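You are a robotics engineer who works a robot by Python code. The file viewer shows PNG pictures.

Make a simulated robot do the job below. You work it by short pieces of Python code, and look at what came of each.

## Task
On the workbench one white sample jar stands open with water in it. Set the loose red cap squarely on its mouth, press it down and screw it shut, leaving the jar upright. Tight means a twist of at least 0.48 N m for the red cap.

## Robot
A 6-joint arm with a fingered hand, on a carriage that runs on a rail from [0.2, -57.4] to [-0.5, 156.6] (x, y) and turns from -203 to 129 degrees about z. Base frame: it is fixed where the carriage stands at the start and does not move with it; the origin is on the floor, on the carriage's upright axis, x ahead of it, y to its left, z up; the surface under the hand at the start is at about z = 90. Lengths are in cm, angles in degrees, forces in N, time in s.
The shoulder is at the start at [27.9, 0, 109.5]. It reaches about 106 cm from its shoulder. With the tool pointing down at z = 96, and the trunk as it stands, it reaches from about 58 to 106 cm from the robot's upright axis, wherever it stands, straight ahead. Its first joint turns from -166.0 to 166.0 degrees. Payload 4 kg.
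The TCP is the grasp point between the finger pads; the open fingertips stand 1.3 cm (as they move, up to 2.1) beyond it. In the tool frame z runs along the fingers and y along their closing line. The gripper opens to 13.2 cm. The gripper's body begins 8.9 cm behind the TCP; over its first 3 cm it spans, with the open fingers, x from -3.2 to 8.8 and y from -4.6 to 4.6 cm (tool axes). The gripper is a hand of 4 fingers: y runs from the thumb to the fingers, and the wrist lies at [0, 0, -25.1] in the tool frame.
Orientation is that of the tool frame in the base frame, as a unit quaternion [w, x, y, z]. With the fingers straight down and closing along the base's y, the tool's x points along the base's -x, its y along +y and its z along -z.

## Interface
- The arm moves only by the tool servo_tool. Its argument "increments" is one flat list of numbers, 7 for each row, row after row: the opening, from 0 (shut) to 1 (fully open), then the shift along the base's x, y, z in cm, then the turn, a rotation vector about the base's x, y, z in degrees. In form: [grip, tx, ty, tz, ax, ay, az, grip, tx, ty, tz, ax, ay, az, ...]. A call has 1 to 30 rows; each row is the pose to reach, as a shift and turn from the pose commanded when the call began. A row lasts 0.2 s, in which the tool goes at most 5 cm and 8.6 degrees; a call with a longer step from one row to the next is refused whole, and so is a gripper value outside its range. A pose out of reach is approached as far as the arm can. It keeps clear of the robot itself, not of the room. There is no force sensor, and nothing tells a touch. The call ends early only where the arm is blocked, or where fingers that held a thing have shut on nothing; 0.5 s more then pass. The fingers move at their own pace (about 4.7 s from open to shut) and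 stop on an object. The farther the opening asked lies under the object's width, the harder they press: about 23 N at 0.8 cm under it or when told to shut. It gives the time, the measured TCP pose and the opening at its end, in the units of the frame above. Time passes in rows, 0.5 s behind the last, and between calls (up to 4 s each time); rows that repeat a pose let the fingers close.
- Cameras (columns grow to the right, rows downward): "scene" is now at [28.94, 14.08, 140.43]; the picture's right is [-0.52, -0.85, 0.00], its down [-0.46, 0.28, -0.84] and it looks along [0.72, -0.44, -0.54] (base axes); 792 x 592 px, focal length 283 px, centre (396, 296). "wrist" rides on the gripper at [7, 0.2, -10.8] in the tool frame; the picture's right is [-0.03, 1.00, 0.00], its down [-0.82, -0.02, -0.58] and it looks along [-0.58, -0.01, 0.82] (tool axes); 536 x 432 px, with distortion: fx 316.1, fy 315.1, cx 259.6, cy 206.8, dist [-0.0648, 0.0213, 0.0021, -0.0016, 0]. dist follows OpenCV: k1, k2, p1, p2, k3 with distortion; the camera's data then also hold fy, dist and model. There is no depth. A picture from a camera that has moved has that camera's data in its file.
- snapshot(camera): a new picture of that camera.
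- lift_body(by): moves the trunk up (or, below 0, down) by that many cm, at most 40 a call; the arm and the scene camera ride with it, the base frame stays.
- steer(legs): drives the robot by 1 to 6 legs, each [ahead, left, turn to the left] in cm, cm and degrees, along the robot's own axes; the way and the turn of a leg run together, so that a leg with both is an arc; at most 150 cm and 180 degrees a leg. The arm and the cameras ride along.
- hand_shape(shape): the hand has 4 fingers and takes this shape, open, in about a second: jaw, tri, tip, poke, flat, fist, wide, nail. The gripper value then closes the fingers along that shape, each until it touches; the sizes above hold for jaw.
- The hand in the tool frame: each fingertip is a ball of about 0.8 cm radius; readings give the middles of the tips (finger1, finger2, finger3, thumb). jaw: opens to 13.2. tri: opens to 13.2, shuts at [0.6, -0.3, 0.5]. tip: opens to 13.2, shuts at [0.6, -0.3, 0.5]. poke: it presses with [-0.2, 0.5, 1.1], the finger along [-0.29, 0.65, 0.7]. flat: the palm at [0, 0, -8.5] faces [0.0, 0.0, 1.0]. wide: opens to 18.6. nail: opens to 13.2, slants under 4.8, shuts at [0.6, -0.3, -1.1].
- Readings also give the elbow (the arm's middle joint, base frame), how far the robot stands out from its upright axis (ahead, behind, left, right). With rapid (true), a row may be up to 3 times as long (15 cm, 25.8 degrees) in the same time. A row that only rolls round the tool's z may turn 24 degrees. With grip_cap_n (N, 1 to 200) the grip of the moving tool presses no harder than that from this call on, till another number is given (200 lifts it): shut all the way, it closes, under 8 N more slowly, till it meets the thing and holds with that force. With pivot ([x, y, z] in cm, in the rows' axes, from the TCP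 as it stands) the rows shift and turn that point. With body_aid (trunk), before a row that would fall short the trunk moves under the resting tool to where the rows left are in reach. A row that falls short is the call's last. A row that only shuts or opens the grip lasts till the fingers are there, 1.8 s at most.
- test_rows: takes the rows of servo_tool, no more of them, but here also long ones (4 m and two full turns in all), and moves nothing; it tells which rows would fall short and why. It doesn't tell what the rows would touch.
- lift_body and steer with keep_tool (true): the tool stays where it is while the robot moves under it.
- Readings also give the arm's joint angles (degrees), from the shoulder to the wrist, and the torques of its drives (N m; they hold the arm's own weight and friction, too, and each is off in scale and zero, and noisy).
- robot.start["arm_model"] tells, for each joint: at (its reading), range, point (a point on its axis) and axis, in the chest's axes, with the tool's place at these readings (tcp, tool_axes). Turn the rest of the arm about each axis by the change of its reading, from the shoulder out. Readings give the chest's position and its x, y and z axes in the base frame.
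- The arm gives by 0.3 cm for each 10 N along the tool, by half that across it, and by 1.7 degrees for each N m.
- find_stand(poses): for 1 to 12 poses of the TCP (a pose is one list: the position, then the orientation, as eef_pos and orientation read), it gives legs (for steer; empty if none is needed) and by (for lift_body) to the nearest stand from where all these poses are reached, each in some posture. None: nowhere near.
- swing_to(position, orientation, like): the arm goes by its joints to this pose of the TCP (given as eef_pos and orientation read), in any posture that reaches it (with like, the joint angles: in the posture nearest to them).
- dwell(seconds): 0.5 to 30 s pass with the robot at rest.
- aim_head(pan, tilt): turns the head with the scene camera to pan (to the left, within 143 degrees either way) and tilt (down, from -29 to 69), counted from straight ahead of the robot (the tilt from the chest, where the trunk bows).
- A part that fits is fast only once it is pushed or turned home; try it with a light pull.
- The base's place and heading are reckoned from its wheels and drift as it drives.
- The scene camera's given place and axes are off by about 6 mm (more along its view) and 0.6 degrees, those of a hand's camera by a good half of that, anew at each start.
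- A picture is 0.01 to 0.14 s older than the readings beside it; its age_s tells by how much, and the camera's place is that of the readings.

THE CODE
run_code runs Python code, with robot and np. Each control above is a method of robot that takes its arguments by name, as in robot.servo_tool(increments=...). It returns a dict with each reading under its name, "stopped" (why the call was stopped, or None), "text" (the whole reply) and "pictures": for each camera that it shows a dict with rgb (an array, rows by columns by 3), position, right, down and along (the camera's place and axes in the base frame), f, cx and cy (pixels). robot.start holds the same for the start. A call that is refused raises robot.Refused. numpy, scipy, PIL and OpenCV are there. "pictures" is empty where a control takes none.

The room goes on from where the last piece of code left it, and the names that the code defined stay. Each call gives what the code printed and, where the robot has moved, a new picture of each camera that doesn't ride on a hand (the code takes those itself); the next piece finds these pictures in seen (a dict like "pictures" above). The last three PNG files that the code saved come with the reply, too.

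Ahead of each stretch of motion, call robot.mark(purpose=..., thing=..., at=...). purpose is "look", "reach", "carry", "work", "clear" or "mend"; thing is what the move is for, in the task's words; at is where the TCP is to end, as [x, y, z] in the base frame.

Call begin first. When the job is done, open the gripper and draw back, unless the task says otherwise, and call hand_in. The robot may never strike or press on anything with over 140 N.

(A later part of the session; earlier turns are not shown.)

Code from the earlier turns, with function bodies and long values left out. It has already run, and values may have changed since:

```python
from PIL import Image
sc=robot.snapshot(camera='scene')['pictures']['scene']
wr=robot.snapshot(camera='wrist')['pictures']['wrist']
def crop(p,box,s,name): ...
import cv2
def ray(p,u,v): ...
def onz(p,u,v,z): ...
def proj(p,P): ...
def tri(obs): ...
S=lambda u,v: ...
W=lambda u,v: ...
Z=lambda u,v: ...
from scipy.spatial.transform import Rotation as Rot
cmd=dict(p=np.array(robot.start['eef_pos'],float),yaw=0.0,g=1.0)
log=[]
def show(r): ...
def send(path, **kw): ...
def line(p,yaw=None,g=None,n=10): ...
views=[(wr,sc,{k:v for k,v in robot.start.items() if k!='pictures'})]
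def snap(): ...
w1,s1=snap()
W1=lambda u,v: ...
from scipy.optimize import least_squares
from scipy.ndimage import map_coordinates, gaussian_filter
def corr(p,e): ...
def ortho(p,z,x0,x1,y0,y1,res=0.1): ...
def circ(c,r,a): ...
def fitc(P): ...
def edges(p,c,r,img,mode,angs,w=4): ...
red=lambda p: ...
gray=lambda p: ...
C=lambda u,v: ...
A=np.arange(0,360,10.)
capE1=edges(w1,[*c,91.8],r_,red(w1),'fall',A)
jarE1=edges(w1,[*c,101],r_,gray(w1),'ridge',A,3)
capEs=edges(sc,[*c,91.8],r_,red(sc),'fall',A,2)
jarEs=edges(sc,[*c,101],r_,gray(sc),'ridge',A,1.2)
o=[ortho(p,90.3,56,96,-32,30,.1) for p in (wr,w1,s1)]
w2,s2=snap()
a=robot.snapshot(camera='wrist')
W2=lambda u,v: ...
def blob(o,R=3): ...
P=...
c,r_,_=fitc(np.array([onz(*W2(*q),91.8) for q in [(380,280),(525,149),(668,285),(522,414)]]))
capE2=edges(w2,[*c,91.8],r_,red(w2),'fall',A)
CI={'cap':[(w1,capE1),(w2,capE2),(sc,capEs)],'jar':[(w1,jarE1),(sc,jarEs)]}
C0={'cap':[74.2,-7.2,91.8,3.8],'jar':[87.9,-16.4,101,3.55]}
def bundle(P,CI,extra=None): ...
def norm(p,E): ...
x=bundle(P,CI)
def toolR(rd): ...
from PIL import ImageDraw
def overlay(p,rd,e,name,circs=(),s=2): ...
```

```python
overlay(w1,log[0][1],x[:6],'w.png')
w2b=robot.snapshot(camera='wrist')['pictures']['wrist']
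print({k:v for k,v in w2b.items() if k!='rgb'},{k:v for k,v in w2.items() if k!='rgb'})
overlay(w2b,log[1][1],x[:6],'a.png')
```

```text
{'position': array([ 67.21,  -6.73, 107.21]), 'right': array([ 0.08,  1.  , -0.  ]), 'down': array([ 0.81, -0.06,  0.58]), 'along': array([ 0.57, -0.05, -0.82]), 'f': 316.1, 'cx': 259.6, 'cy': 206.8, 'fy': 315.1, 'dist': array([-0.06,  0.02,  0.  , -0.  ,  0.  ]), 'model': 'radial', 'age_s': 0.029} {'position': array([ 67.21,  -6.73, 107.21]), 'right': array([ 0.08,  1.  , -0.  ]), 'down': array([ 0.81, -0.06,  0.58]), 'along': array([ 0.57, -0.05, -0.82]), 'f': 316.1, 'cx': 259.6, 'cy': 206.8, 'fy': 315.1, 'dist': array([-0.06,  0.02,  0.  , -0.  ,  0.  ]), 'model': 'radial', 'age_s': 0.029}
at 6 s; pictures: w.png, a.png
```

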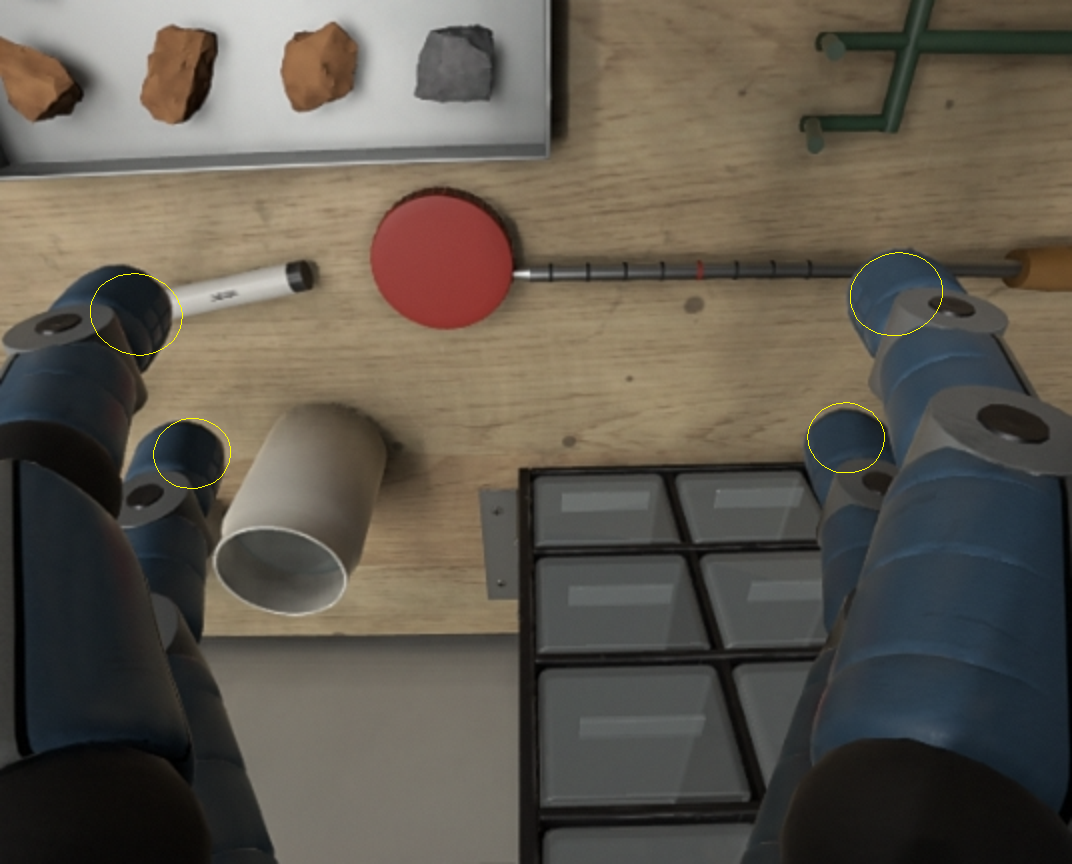

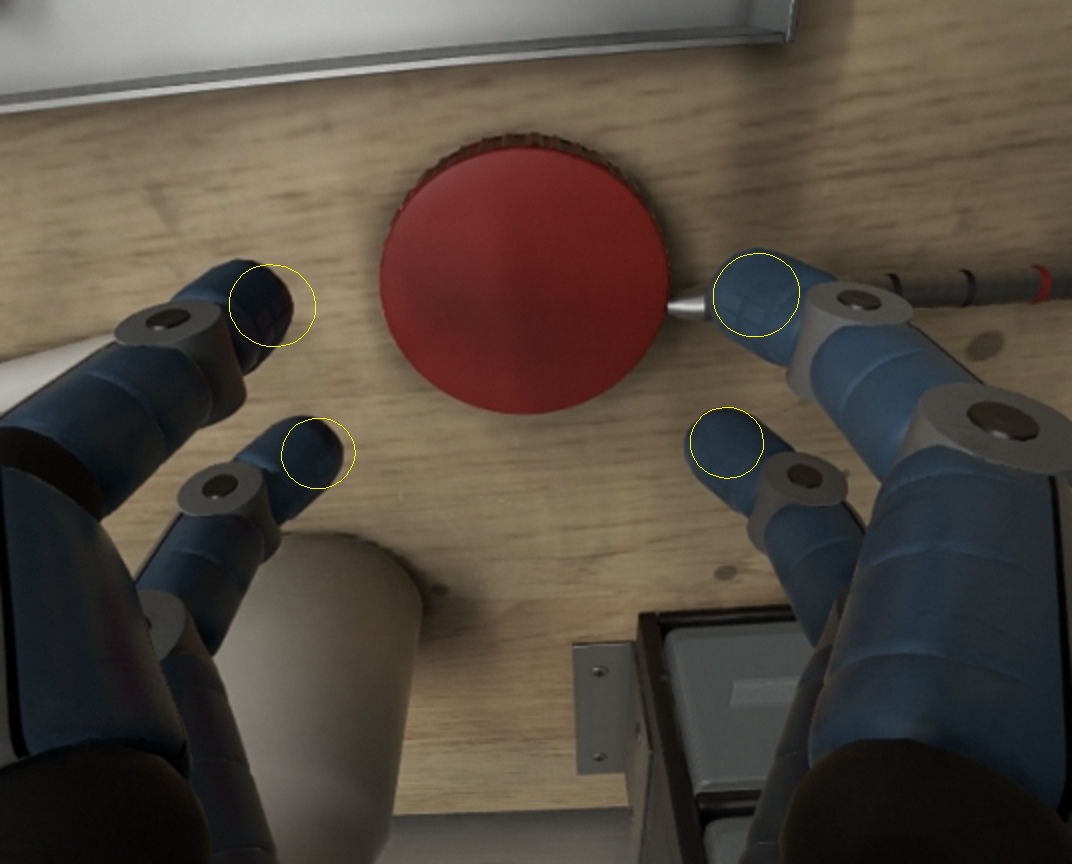

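```python
ew=x[:6].copy(); ew[0]+=.16; ew[2]+=.12
print('probe',onz(corr(w2,ew),*W2(705,306)[1:],91.6), fitc(np.array([onz(corr(w2,ew),*q,91.62) for q in capE2])))
r=send(line([74.42,-6.98,91.6],yaw=-4.5,n=6))
w3,s3=snap()
overlay(w3,log[-1][1],ew,'w.png',[[74.4,-6.95,91.62,3.8]])
crop(s3,(320,290,440,390),8,'a.png')
```

```text
probe [75.05 -2.14 91.6 ] (array([74.41, -6.98]), np.float64(3.815888429456447), np.float64(0.0117018899652535))
{'stopped': None, 't': 7.2, 'eef_pos': [74.39, -6.85, 91.75], 'orientation': [-0.002, 0.04, 0.999, 0.0], 'width': 8.72, 'fingertips': [[1.82, 5.17, 0.6], [-1.86, 5.09, 0.64], [-1.82, -5.13, 0.61], [1.8, -5.27, 0.59]], 'joint angles': [8.4, 26.7, 0.0, 119.0, -0.1, 34.5, -93.7], 'joint torques': [0.96, -29.18, 1.02, -4.78, -0.19, -0.06, -0.1], 'chest position': [28.0, -0.01, 109.6]}
at 7 s; pictures: scene, w.png, a.png
```

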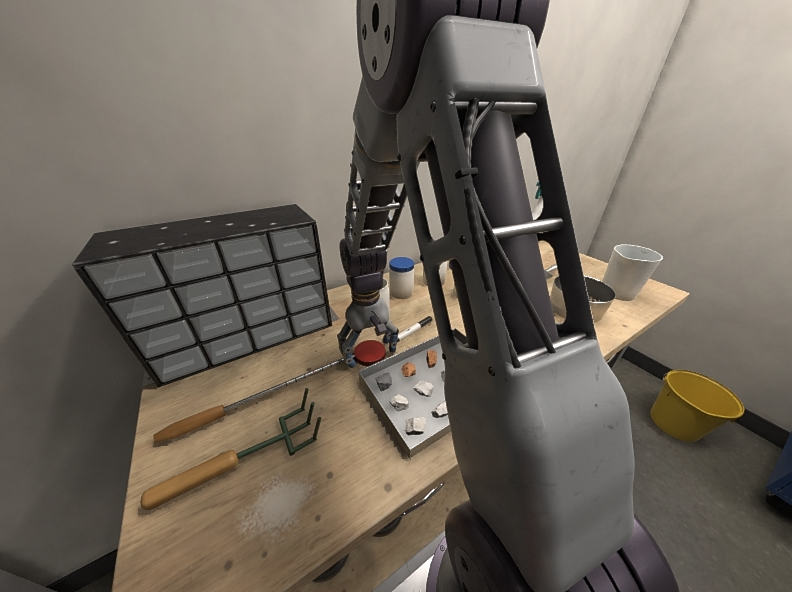

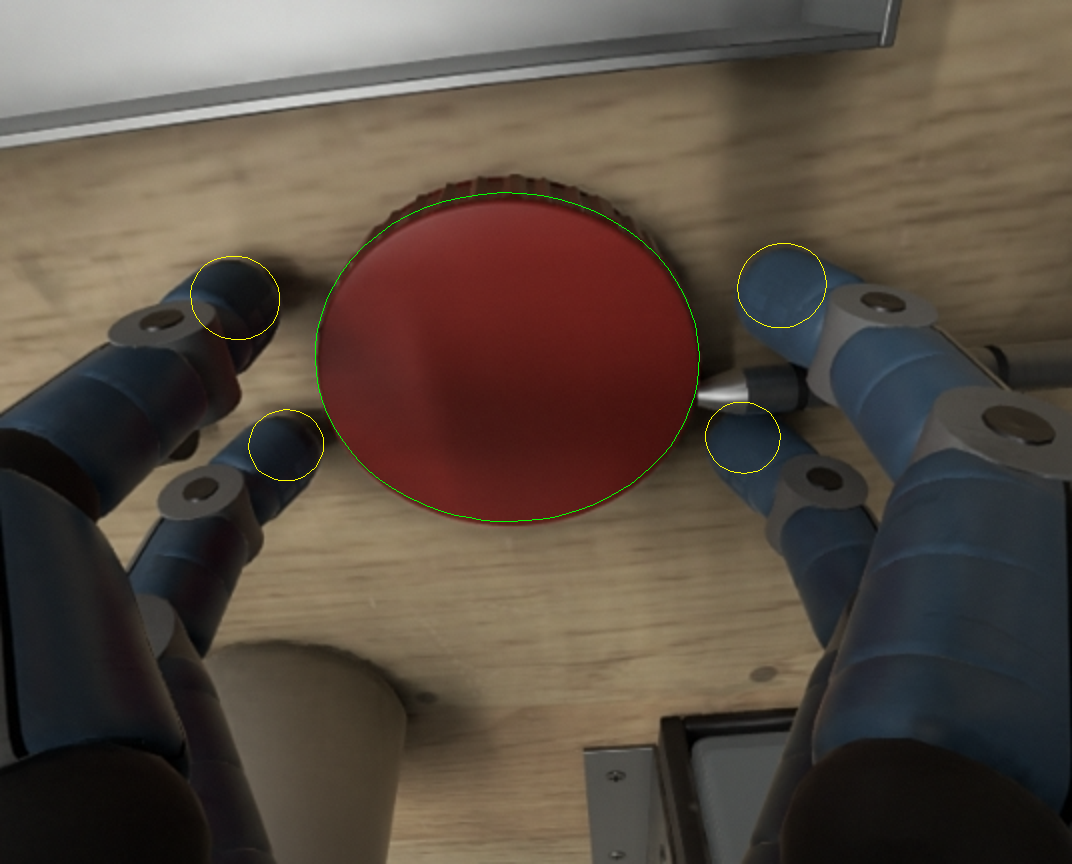

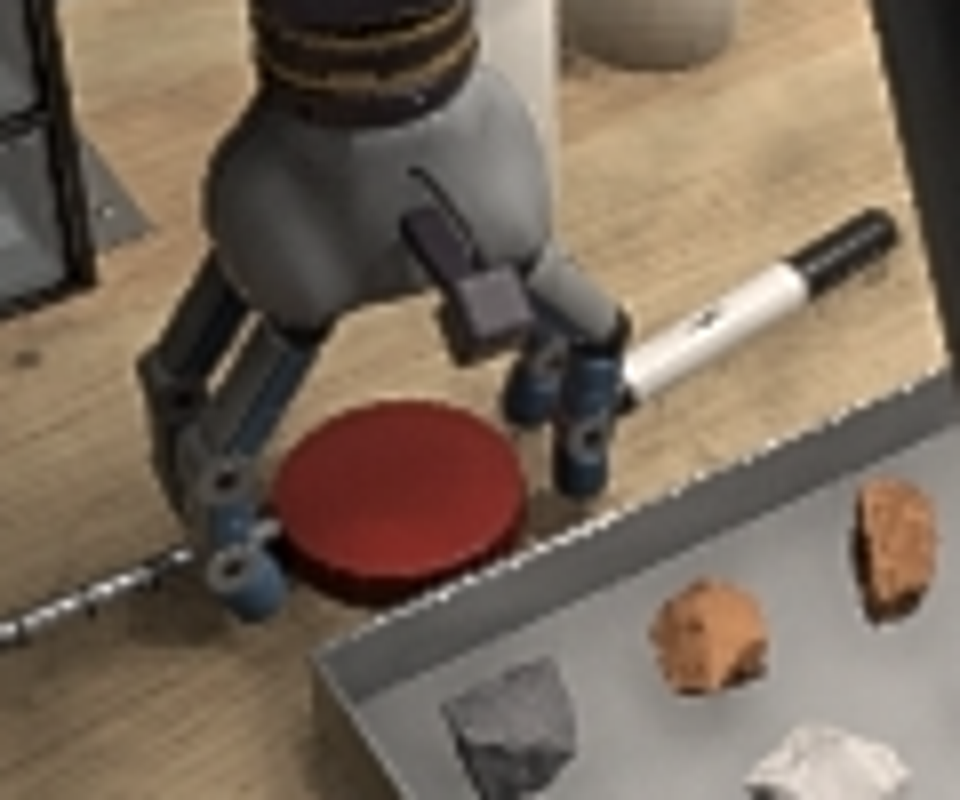

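```python
r=send([(0.0,cmd['p'],cmd['yaw'])])
w4,s4=snap()
overlay(w4,log[-1][1],ew,'w.png',[[74.4,-6.95,91.62,3.8]])
es=x[6:12]; scc=corr(s1,es)
crop(s1,(270,190,350,340),6,'a.png')
for z in (110,112,114,116,118): print(z,proj(scc,[[89.9,-3.3,z],[104,-3.3,z]]).ravel())
print('blue',onz(scc,*Z(491,198)[1:],101.4))
```

```text
{'stopped': None, 't': 9.0, 'eef_pos': [74.39, -6.85, 91.77], 'orientation': [-0.001, 0.04, 0.999, -0.001], 'width': 6.07, 'fingertips': [[1.82, 3.84, 0.49], [-1.8, 3.76, 0.48], [-1.73, -3.81, 0.48], [1.85, -3.91, 0.46]], 'joint angles': [8.4, 26.6, 0.0, 119.1, -0.1, 34.5, -93.7], 'joint torques': [1.18, -29.51, 0.69, -4.63, -0.17, 0.09, -0.02], 'chest position': [28.0, -0.01, 109.6]}
110 [321.9  261.57 304.33 241.96]
112 [320.71 253.96 303.05 235.05]
114 [319.49 246.09 301.73 227.94]
116 [318.23 237.96 300.38 220.62]
118 [316.92 229.54 298.98 213.08]
blue [ 93.76 -28.72 101.4 ]
at 9 s; pictures: scene, w.png, a.png
```

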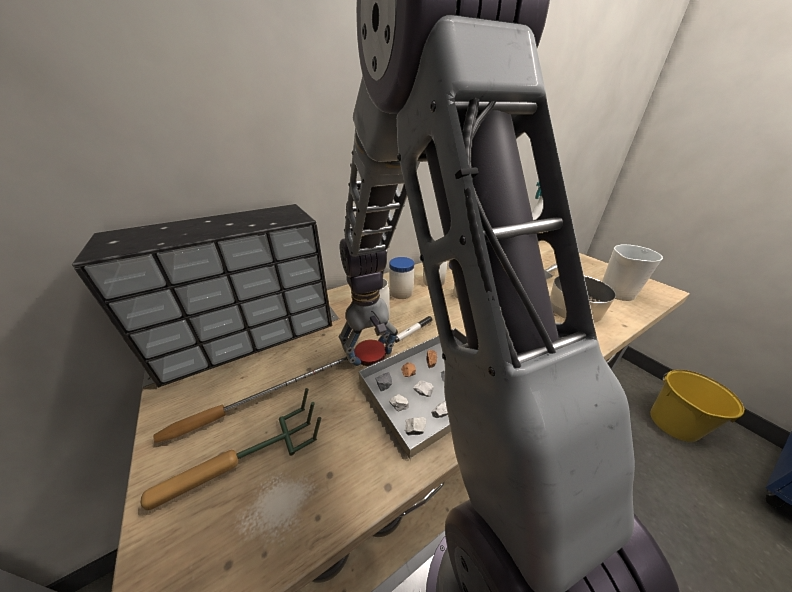

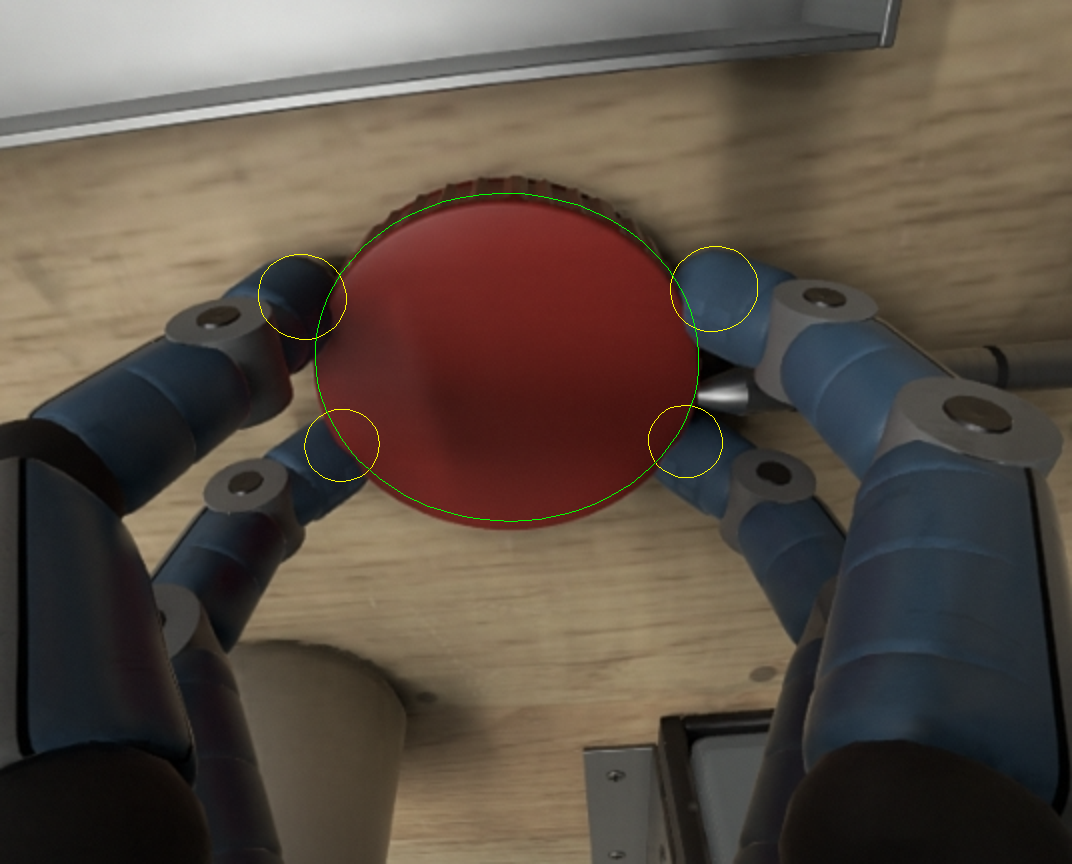

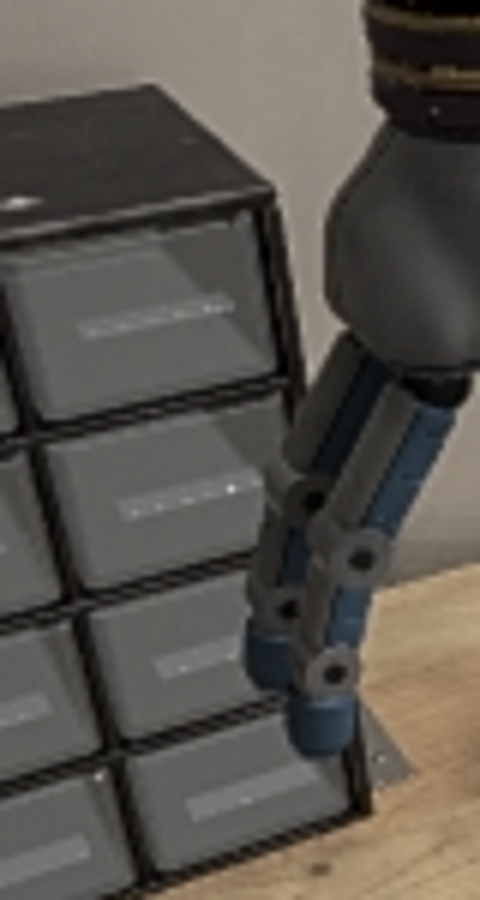

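```python
def bez(ctrl,yaw,n,g=None,ypow=1):
    ctrl=[cmd['p']]+[np.array(c,float) for c in ctrl]; out=[]; g=cmd['g'] if g is None else g
    for i in range(1,n+1):
        s=i/n; s=s*s*(3-2*s); Q=ctrl
        while len(Q)>1: Q=[a+(b-a)*s for a,b in zip(Q,Q[1:])]
        out.append((g,Q[0],cmd['yaw']+(yaw-cmd['yaw'])*s**ypow))
    return out
robot.mark(purpose='carry',thing='red cap',at=[87.7,-16.1,102.0])
r=send(bez([[74.42,-7.0,97],[74.8,-8.5,103],[78.2,-13.2,104.5]],10,12,ypow=2))
w5,s5=snap()
overlay(w5,log[-1][1],ew,'w.png',[[87.72,-16.03,101.15,3.5]])
crop(s5,(310,240,440,380),7,'a.png')
```

```text
{'stopped': None, 't': 11.9, 'eef_pos': [78.29, -13.21, 104.54], 'orientation': [0.0, -0.086, 0.996, 0.0], 'width': 6.06, 'fingertips': [[1.82, 3.84, 0.49], [-1.8, 3.76, 0.48], [-1.73, -3.81, 0.48], [1.85, -3.91, 0.46]], 'joint angles': [14.6, 21.0, 0.0, 103.6, 0.0, 55.5, -114.4], 'joint torques': [1.83, -28.65, 0.92, -6.23, -0.29, 0.14, -0.06], 'chest position': [28.0, -0.01, 109.6]}
at 12 s; pictures: scene, w.png, a.png
```

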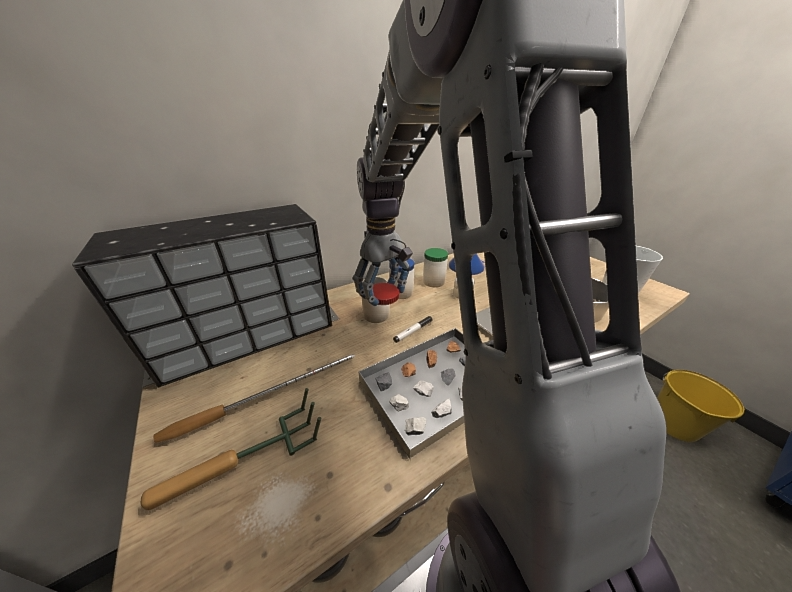

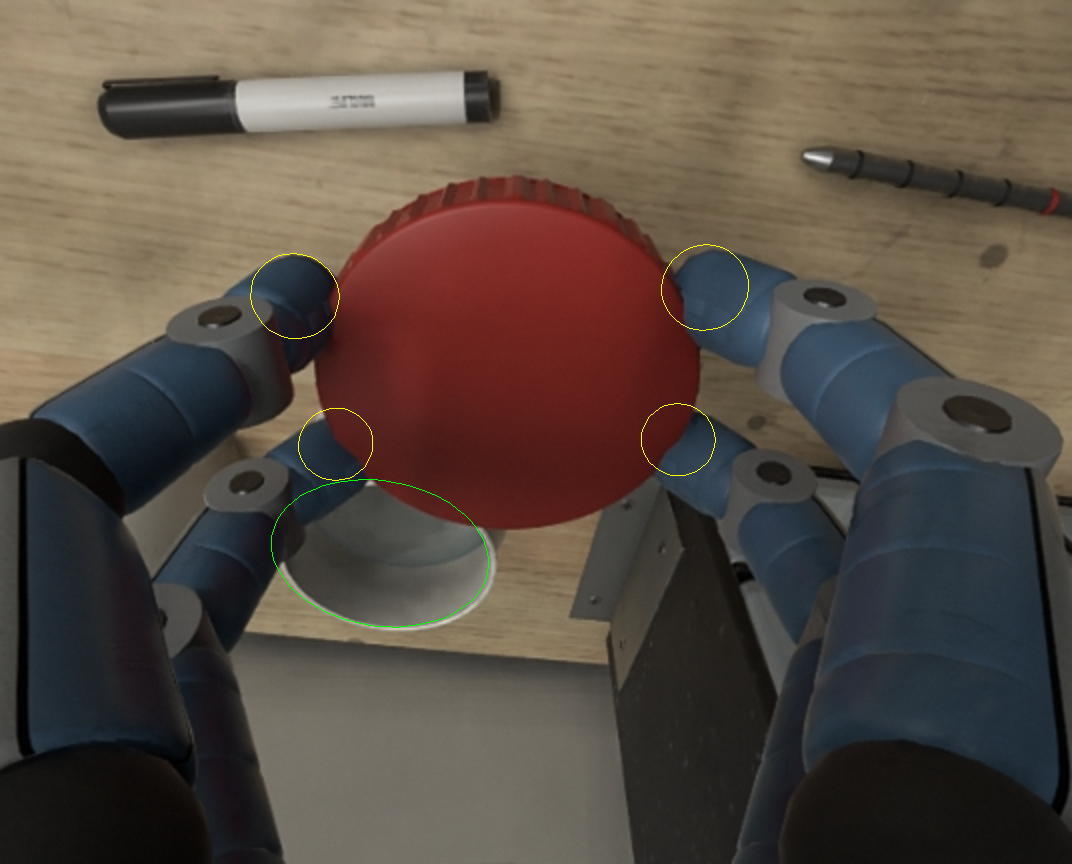

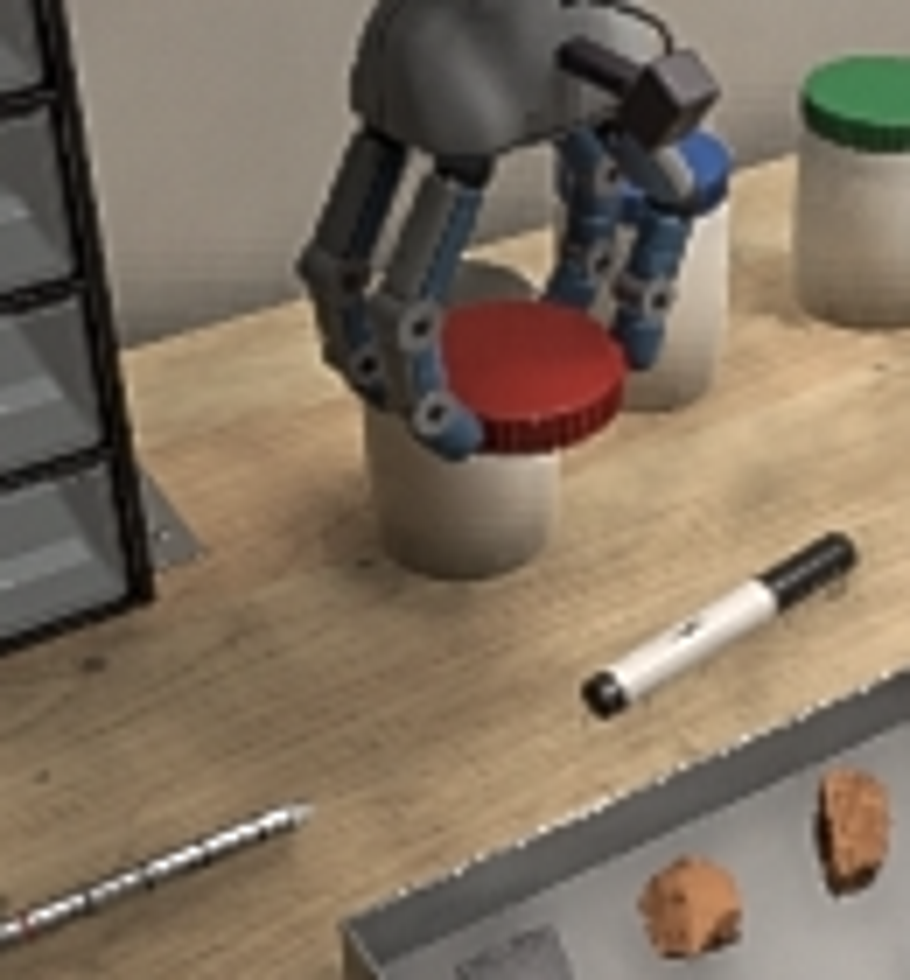

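```python
W3=lambda u,v:(w3,(u+.5)/2-.5,(v+.5)/2-.5); W5=lambda u,v:(w5,(u+.5)/2-.5,(v+.5)/2-.5)
P['knotB'].append(blob(W5(993,256),11)); P['knotC']+= [blob(W3(763,674),11),blob(W5(757,423),7)]
P['scr1']+=[blob(W3(616,776),5),blob(W5(627,506),4)]; P['scr2'].append(blob(W5(595,600),4)); P['knotH'].append(W3(424,698))
P['tray'].append(W3(890,45))
capE3=edges(corr(w3,ew),[74.5,-6.95,91.65],3.8,red(w3),'fall',A,5)
AJ=np.r_[np.arange(-65,95,6.)]
jarE5=edges(corr(w5,ew),[87.72,-15.93,101.2],3.52,gaussian_filter(gray(w5),.8),'ridge',AJ,4)
jarE5=np.vstack([jarE5,W5(371,484)[1:]])
CI['cap'].append((w3,capE3)); CI['jar'].append((w5,jarE5))
x=bundle(P,CI,extra=lambda x:np.array([(x[0]-.12)/.1]))
ew=x[:6]; es=x[6:12]
# camera in the tool frame, averaged
T=[toolR(v[2]).T@(v[0]['position']-v[2]['eef_pos']) for v in views]; print(np.array(T))
Ms=Rot.from_matrix([toolR(v[2]).T@np.stack([v[0]['right'],v[0]['down'],v[0]['along']],1) for v in views]).mean().as_matrix()
def intool(p):
    q=dict(p); q['position']=np.mean(T,0); q['right'],q['down'],q['along']=Ms.T; return corr(q,ew)
def capfit(p,R0=3.8,pr=True):
    q=intool(p); c=np.array([0,0,0.0]); rg=gaussian_filter((p['rgb'][...,0].astype(float)-p['rgb'][...,1]),.7)
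    AA=np.r_[np.arange(-45,46,5.),np.arange(85,276,5.)]
    for w in (12,4):
        E=edges(q,c,R0,rg,'fall',AA,w); xy=norm(q,E); d=q['along']+xy[:,:1]*q['right']+xy[:,1:]*q['down']
        def f(v):
            n=np.array([*(v[3:5] if len(v)>3 else (0,0)),1.]); Q=q['position']+d*(((v[:3]-q['position'])@n)/(d@n))[:,None]
            return np.linalg.norm(Q-v[:3],axis=1)-R0
        s=least_squares(f,c,loss='soft_l1',f_scale=.02); c=s.x
    s2=least_squares(f,np.r_[c,0,0],loss='soft_l1',f_scale=.02)
    if pr: print('cap top in tool',c,round(s.fun.std(),3),'| free tilt',s2.x[:3],np.degrees(s2.x[3:]),round(s2.fun.std(),3))
    return c
for p in (w3,w4,w5): capfit(p)
k=13+3*len(P); jar=x[k+4:k+8]
overlay(w5,log[-1][1],ew,'w.png',[jar])
```

```text
cost 19.017001338248306 393 
ew [ 0.11 -0.09 -0.08 -0.02  0.22 -0.15] [0.09 0.18 0.26 0.11 0.1  0.14] 
es [ 0.23  0.04 -0.73 -0.56  0.42 -0.08] 
zt 90.27606667226698 0.2598966776752696
cap [74.18 -6.99 91.83  3.8 ] [0.19 0.1  0.26 0.02]
jar [ 87.54 -16.02 101.32   3.5 ] [0.21 0.1  0.27 0.03]
{'knotA': array([66.59, 18.82, 90.28]), 'knotB': array([77.52,  7.28, 90.28]), 'knotC': array([87.47,  0.26, 90.28]), 'knotD': array([82.56,  3.9 , 90.28]), 'knotE': array([53.25, 11.38, 90.28]), 'knotF': array([48.59, 15.01, 90.28]), 'knotG': array([46.67,  4.1 , 90.28]), 'knotH': array([ 87.65, -11.46,  90.28]), 'scr1': array([93.55, -4.86, 90.64]), 'scr2': array([101.38,  -4.84,  90.79]), 'red': array([74.57,  6.85, 92.1 ]), 'tray': array([68.43, -1.32, 93.21]), 'tine': array([67.32,  9.93, 95.78]), 'tine2': array([63.76,  9.96, 95.88]), 'cab': array([89.75, -3.19, 90.29])}
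[[  6.94   0.24 -10.77]
 [  7.06   0.19 -10.7 ]
 [  7.09   0.09 -10.66]
 [  6.92   0.1  -10.66]
 [  6.91   0.08 -10.67]
 [  6.92   0.22 -10.71]]
cap top in tool [ 0.2  -0.09 -0.1 ] 0.01 | free tilt [ 0.19 -0.1  -0.07] [-0.42  0.26] 0.006
cap top in tool [ 0.22 -0.12 -0.24] 0.031 | free tilt [ 0.2  -0.14 -0.17] [-0.96  0.53] 0.024
cap top in tool [ 0.24 -0.11 -0.24] 0.039 | free tilt [ 0.22 -0.13 -0.16] [-1.05  0.63] 0.033
at 12 s; pictures: w.png
```

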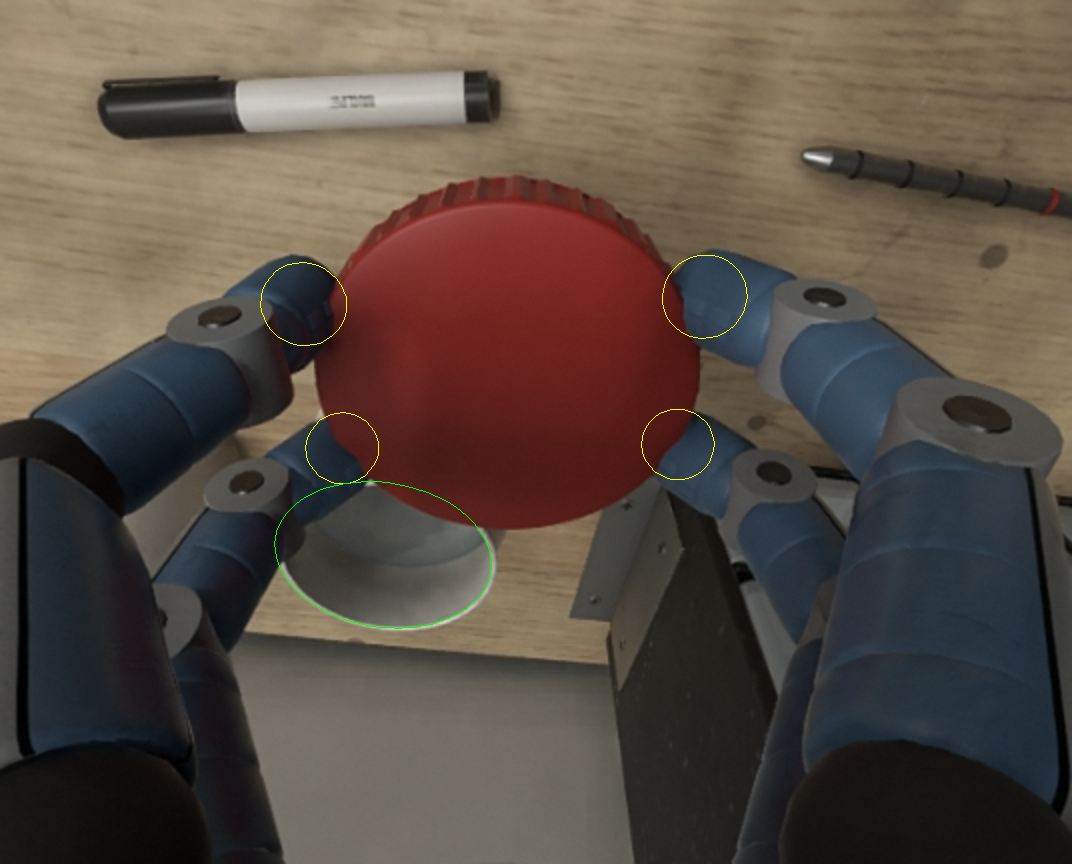

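```python
path=line([87.73,-15.93,105.2],yaw=62,n=10)
def test(path):
    rows=[]
    for g,p,y in path: rows+= [float(g),*map(float,np.array(p)-cmd['p']),0,0,float(y-cmd['yaw'])]
    print(robot.test_rows(increments=rows)['text'])
test(path+[(0,[87.73,-15.93,101],y) for y in np.arange(62,-272,-22)])
r=send(path)
w6,s6=snap()
overlay(w6,log[-1][1],ew,'w.png',[jar])
crop(s6,(320,220,440,340),8,'a.png')
capfit(w6)
```

```text
every row is in reach
fingertips at the last pose, as now bent (base frame): [[84.1, -17.8, 100.5], [84.0, -14.2, 100.5], [91.5, -14.0, 100.5], [91.8, -17.6, 100.5]]
{'stopped': None, 't': 14.3, 'eef_pos': [87.56, -16.08, 105.03], 'orientation': [0.001, -0.514, 0.858, -0.001], 'width': 6.03, 'fingertips': [[1.82, 3.84, 0.49], [-1.8, 3.76, 0.48], [-1.73, -3.81, 0.48], [1.85, -3.91, 0.46]], 'joint angles': [15.0, 32.6, 0.0, 83.3, 0.0, 64.0, -166.9], 'joint torques': [0.95, -35.56, 1.01, -6.9, -0.22, -0.13, -0.01], 'chest position': [28.0, -0.01, 109.6]}
cap top in tool [ 0.27 -0.09 -0.27] 0.054 | free tilt [ 0.23 -0.11 -0.17] [-1.44  0.46] 0.047
at 14 s; pictures: scene, w.png, a.png
```

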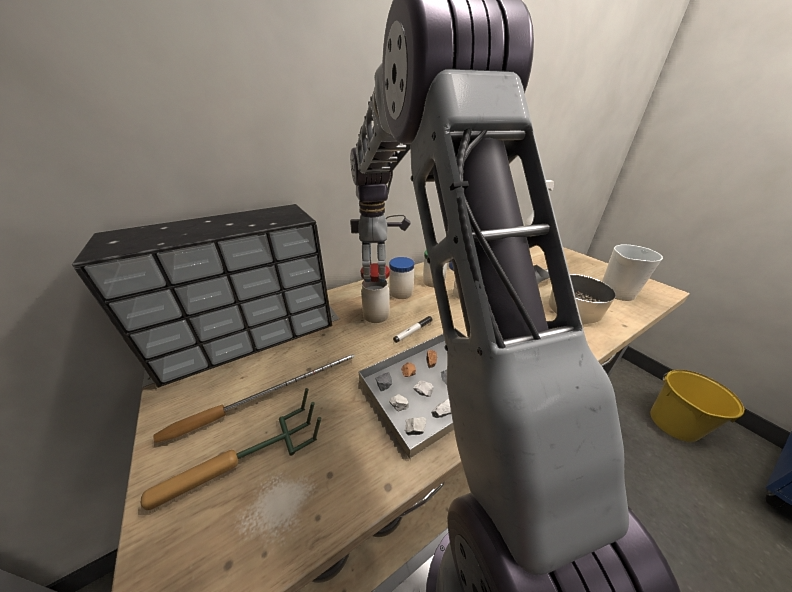

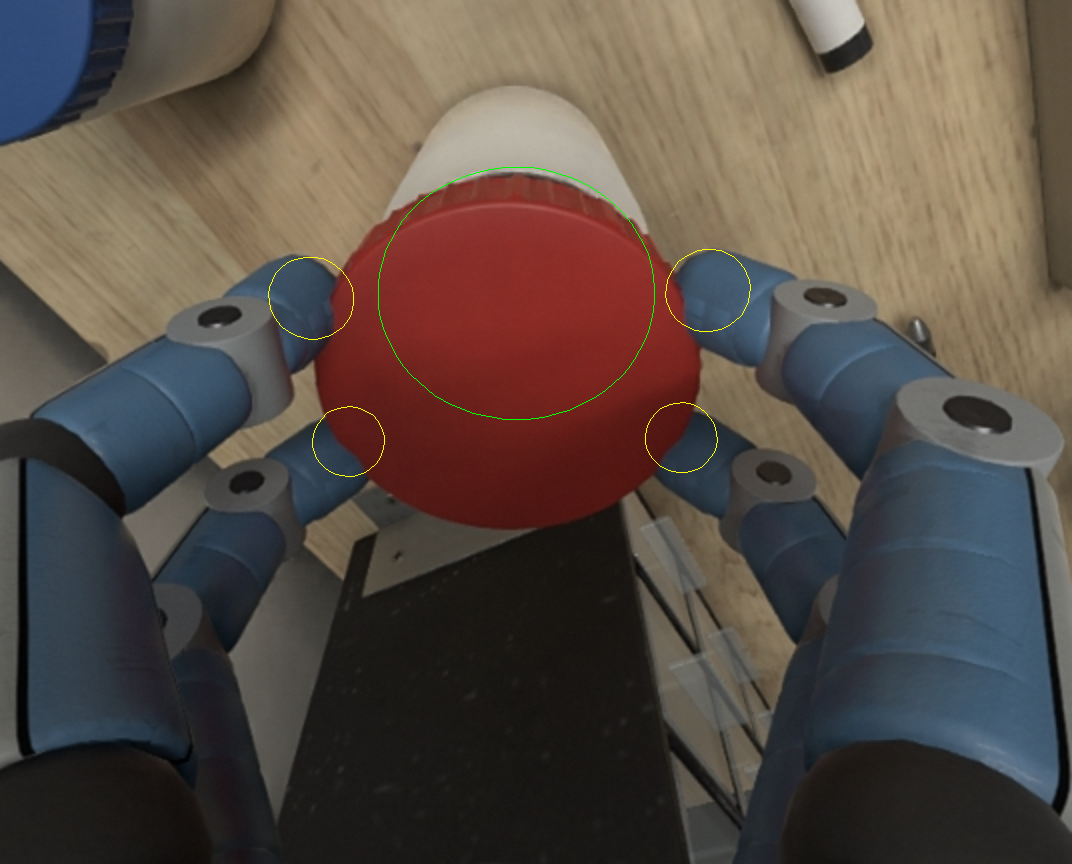

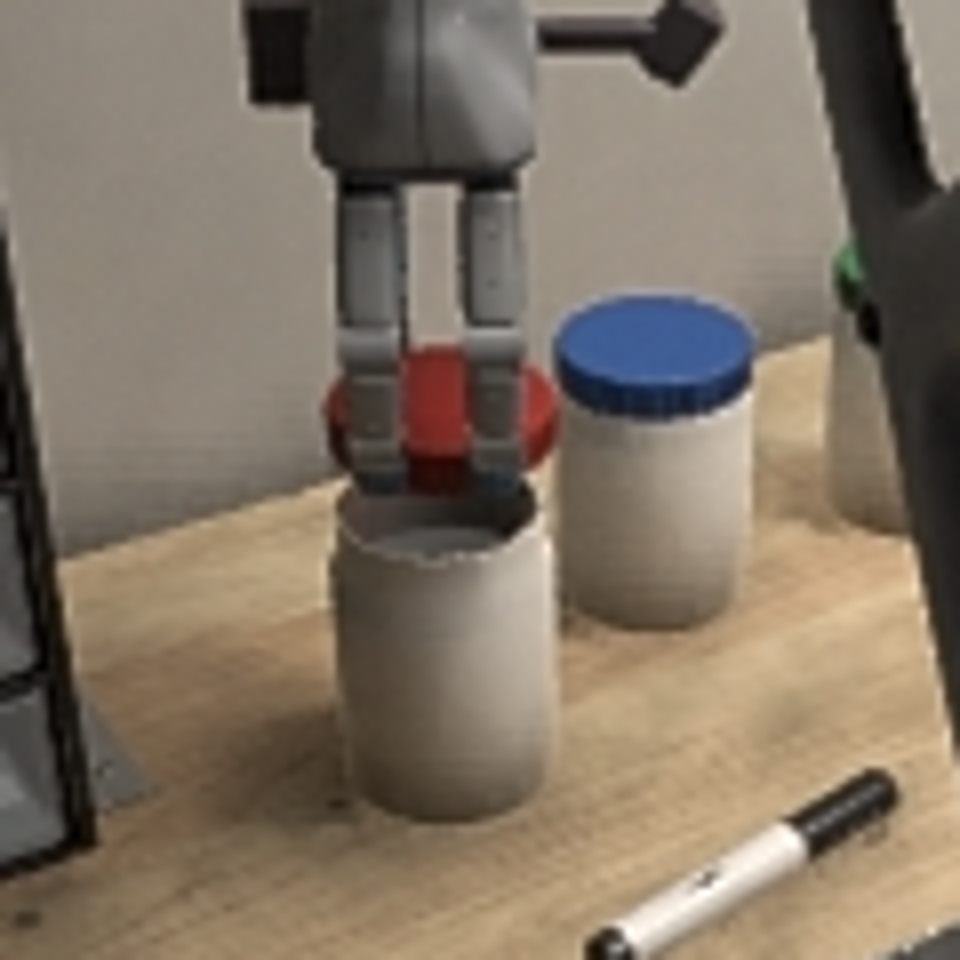

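```python
am=robot.start['arm_model']
def fk(q):
    R=np.eye(3);t=np.zeros(3);ax=[];pt=[]
    for i in range(7):
        a=np.array(am['axis'][i]);p=np.array(am['point'][i]); ax.append(R@a); pt.append(R@p+t)
        Ri=Rot.from_rotvec(a*np.radians(q[i]-am['at'][i])).as_matrix()
        t=R@(p-Ri@p)+t; R=R@Ri
    return R@am['tcp']+t+[28,0,109.6],np.array(ax),np.array(pt)+[28,0,109.6],R
for c,rd in log: print(c['p'],np.array(rd['eef_pos'])-c['p'],fk(rd['joint angles'])[0]-c['p'])
q=intool(w6)
zr=105.2-101.32
E=edges(q,[0.2,0,zr],3.5,gaussian_filter(gray(w6),.4),'ridge',np.arange(-12,26,3.),2.5)
print(E)
Q=np.array([onz(q,*e,zr) for e in E]); print(Q)
# silhouette of the jar's body
g6=gray(w6)
b6=gaussian_filter(w6['rgb'][...,2].astype(float),.6)
L=[];Rr=[]
for v in range(72,104,3):
    uL=int(round(209-(v-75)*.48)); s=np.arange(uL-5,uL+5,.1); f=np.gradient(map_coordinates(b6,[np.full(len(s),v),s],order=3)); L.append((s[f.argmax()],v))
    uR=int(round(305+(v-75)*.5)); s=np.arange(uR-5,uR+5,.1); f=np.gradient(map_coordinates(b6,[np.full(len(s),v),s],order=3)); Rr.append((s[f.argmin()],v))
an=[np.array([np.arctan2(ray(q,*e)[1][1],-ray(q,*e)[1][0]) for e in EE]) for EE in (L,Rr)]
print(np.degrees(an)); a0,a1=an[0].mean(),an[1].mean()
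for Rb in (3.75,3.8,3.85):
    D=Rb/np.sin((a1-a0)/2); m=(a0+a1)/2; print(Rb,q['position'][:2]+D*np.array([-np.cos(m),np.sin(m)]))
Ef=edges(q,[0.2,0,105.2-90.5],3.8,b6,'fall',np.arange(-50,51,5.),4); print('foot',fitc(np.array([onz(q,*e,105.2-90.5) for e in Ef])))
crop(w6,(170,30,350,140),6,'w.png')
```

```text
[ 68.5  -3.  113. ] [0.06 0.1  0.13] [0.12 0.08 0.21]
[74.3  -7.25 96.5 ] [-0.02  0.03  0.05] [ 0.05  0.04 -0.01]
[74.42 -6.98 91.6 ] [-0.03  0.13  0.15] [0.11 0.08 0.14]
[74.42 -6.98 91.6 ] [-0.03  0.13  0.17] [0.05 0.09 0.18]
[ 78.2 -13.2 104.5] [ 0.09 -0.01  0.04] [0.23 0.06 0.06]
[ 87.73 -15.93 105.2 ] [-0.17 -0.15 -0.17] [-0.   -0.08  0.01]
[[237.63  80.03]
 [241.76  79.14]
 [245.94  78.48]
 [250.17  78.05]
 [254.42  77.84]
 [258.67  77.87]
 [262.92  78.13]
 [267.14  78.61]
 [271.32  79.33]
 [275.45  80.27]
 [279.5   81.42]
 [283.46  82.79]
 [287.32  84.37]]
[[ 3.73 -0.75  3.88]
 [ 3.76 -0.56  3.88]
 [ 3.78 -0.37  3.88]
 [ 3.8  -0.19  3.88]
 [ 3.8   0.    3.88]
 [ 3.8   0.19  3.88]
 [ 3.78  0.38  3.88]
 [ 3.76  0.56  3.88]
 [ 3.73  0.75  3.88]
 [ 3.68  0.93  3.88]
 [ 3.63  1.11  3.88]
 [ 3.57  1.29  3.88]
 [ 3.49  1.47  3.88]]
[[-35.77 -35.64 -35.67 -35.65 -35.64 -35.62 -35.7  -35.78 -35.63 -35.71
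  -35.65]
 [ 31.12  31.06  31.11  31.21  31.05  31.15  31.15  31.1   31.19  31.28
   31.19]]
3.75 [ 0.28 -0.01]
3.8 [ 0.19 -0.01]
3.85 [ 0.1  -0.02]
foot (array([-0.06, -0.02]), np.float64(3.933773635713819), np.float64(0.0077895807206987255))
at 14 s; pictures: w.png
```

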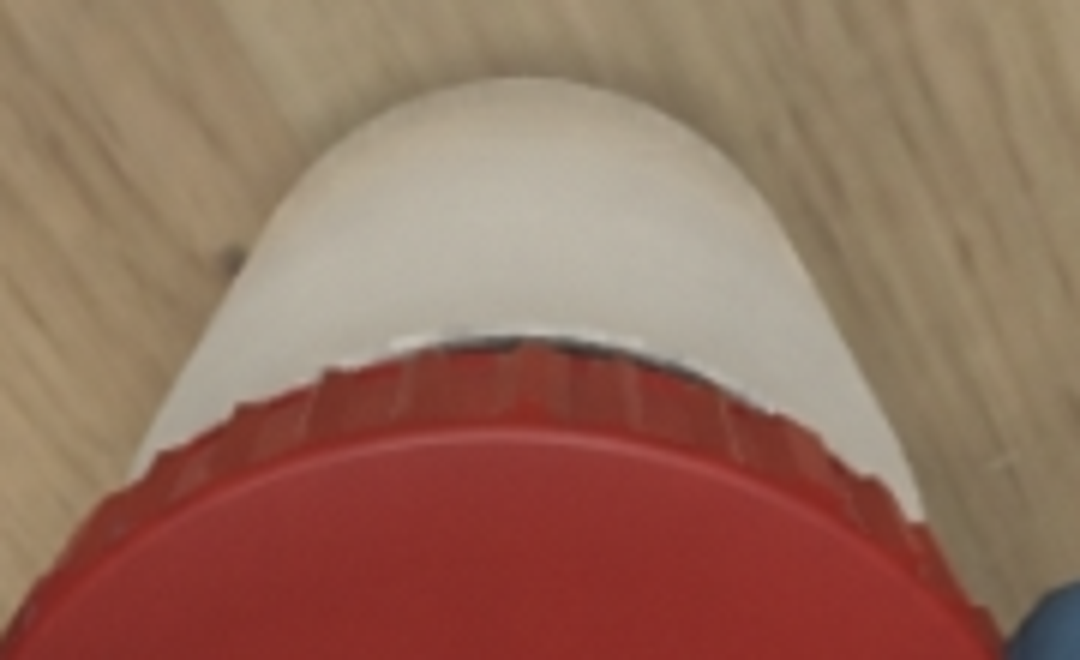

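```python
r=send(bez([[87.75,-15.69,104.2],[87.75,-15.69,103],[87.75,-15.69,101.7]],62,8))
w7,s7=snap()
capfit(w7)
crop(w7,(0,0,536,432),2,'w.png')
crop(s7,(320,220,440,340),8,'a.png')
print(fk(r['joint angles'])[0])
```

```text
{'stopped': None, 't': 16.4, 'eef_pos': [87.84, -15.78, 102.37], 'orientation': [-0.004, -0.513, 0.858, 0.001], 'width': 6.05, 'fingertips': [[1.79, 3.82, 0.37], [-1.8, 3.76, 0.48], [-1.73, -3.81, 0.48], [1.85, -3.91, 0.46]], 'joint angles': [14.5, 34.5, 0.0, 84.6, -0.2, 61.3, -166.2], 'joint torques': [-0.11, -23.27, 0.89, -3.11, 0.24, -0.86, 0.04], 'chest position': [27.95, -0.01, 109.62]}
cap top in tool [ 0.22 -0.07 -0.21] 0.074 | free tilt [ 0.24 -0.1  -0.28] [1.02 0.87] 0.075
[ 87.95 -15.59 102.36]
at 16 s; pictures: scene, w.png, a.png
```

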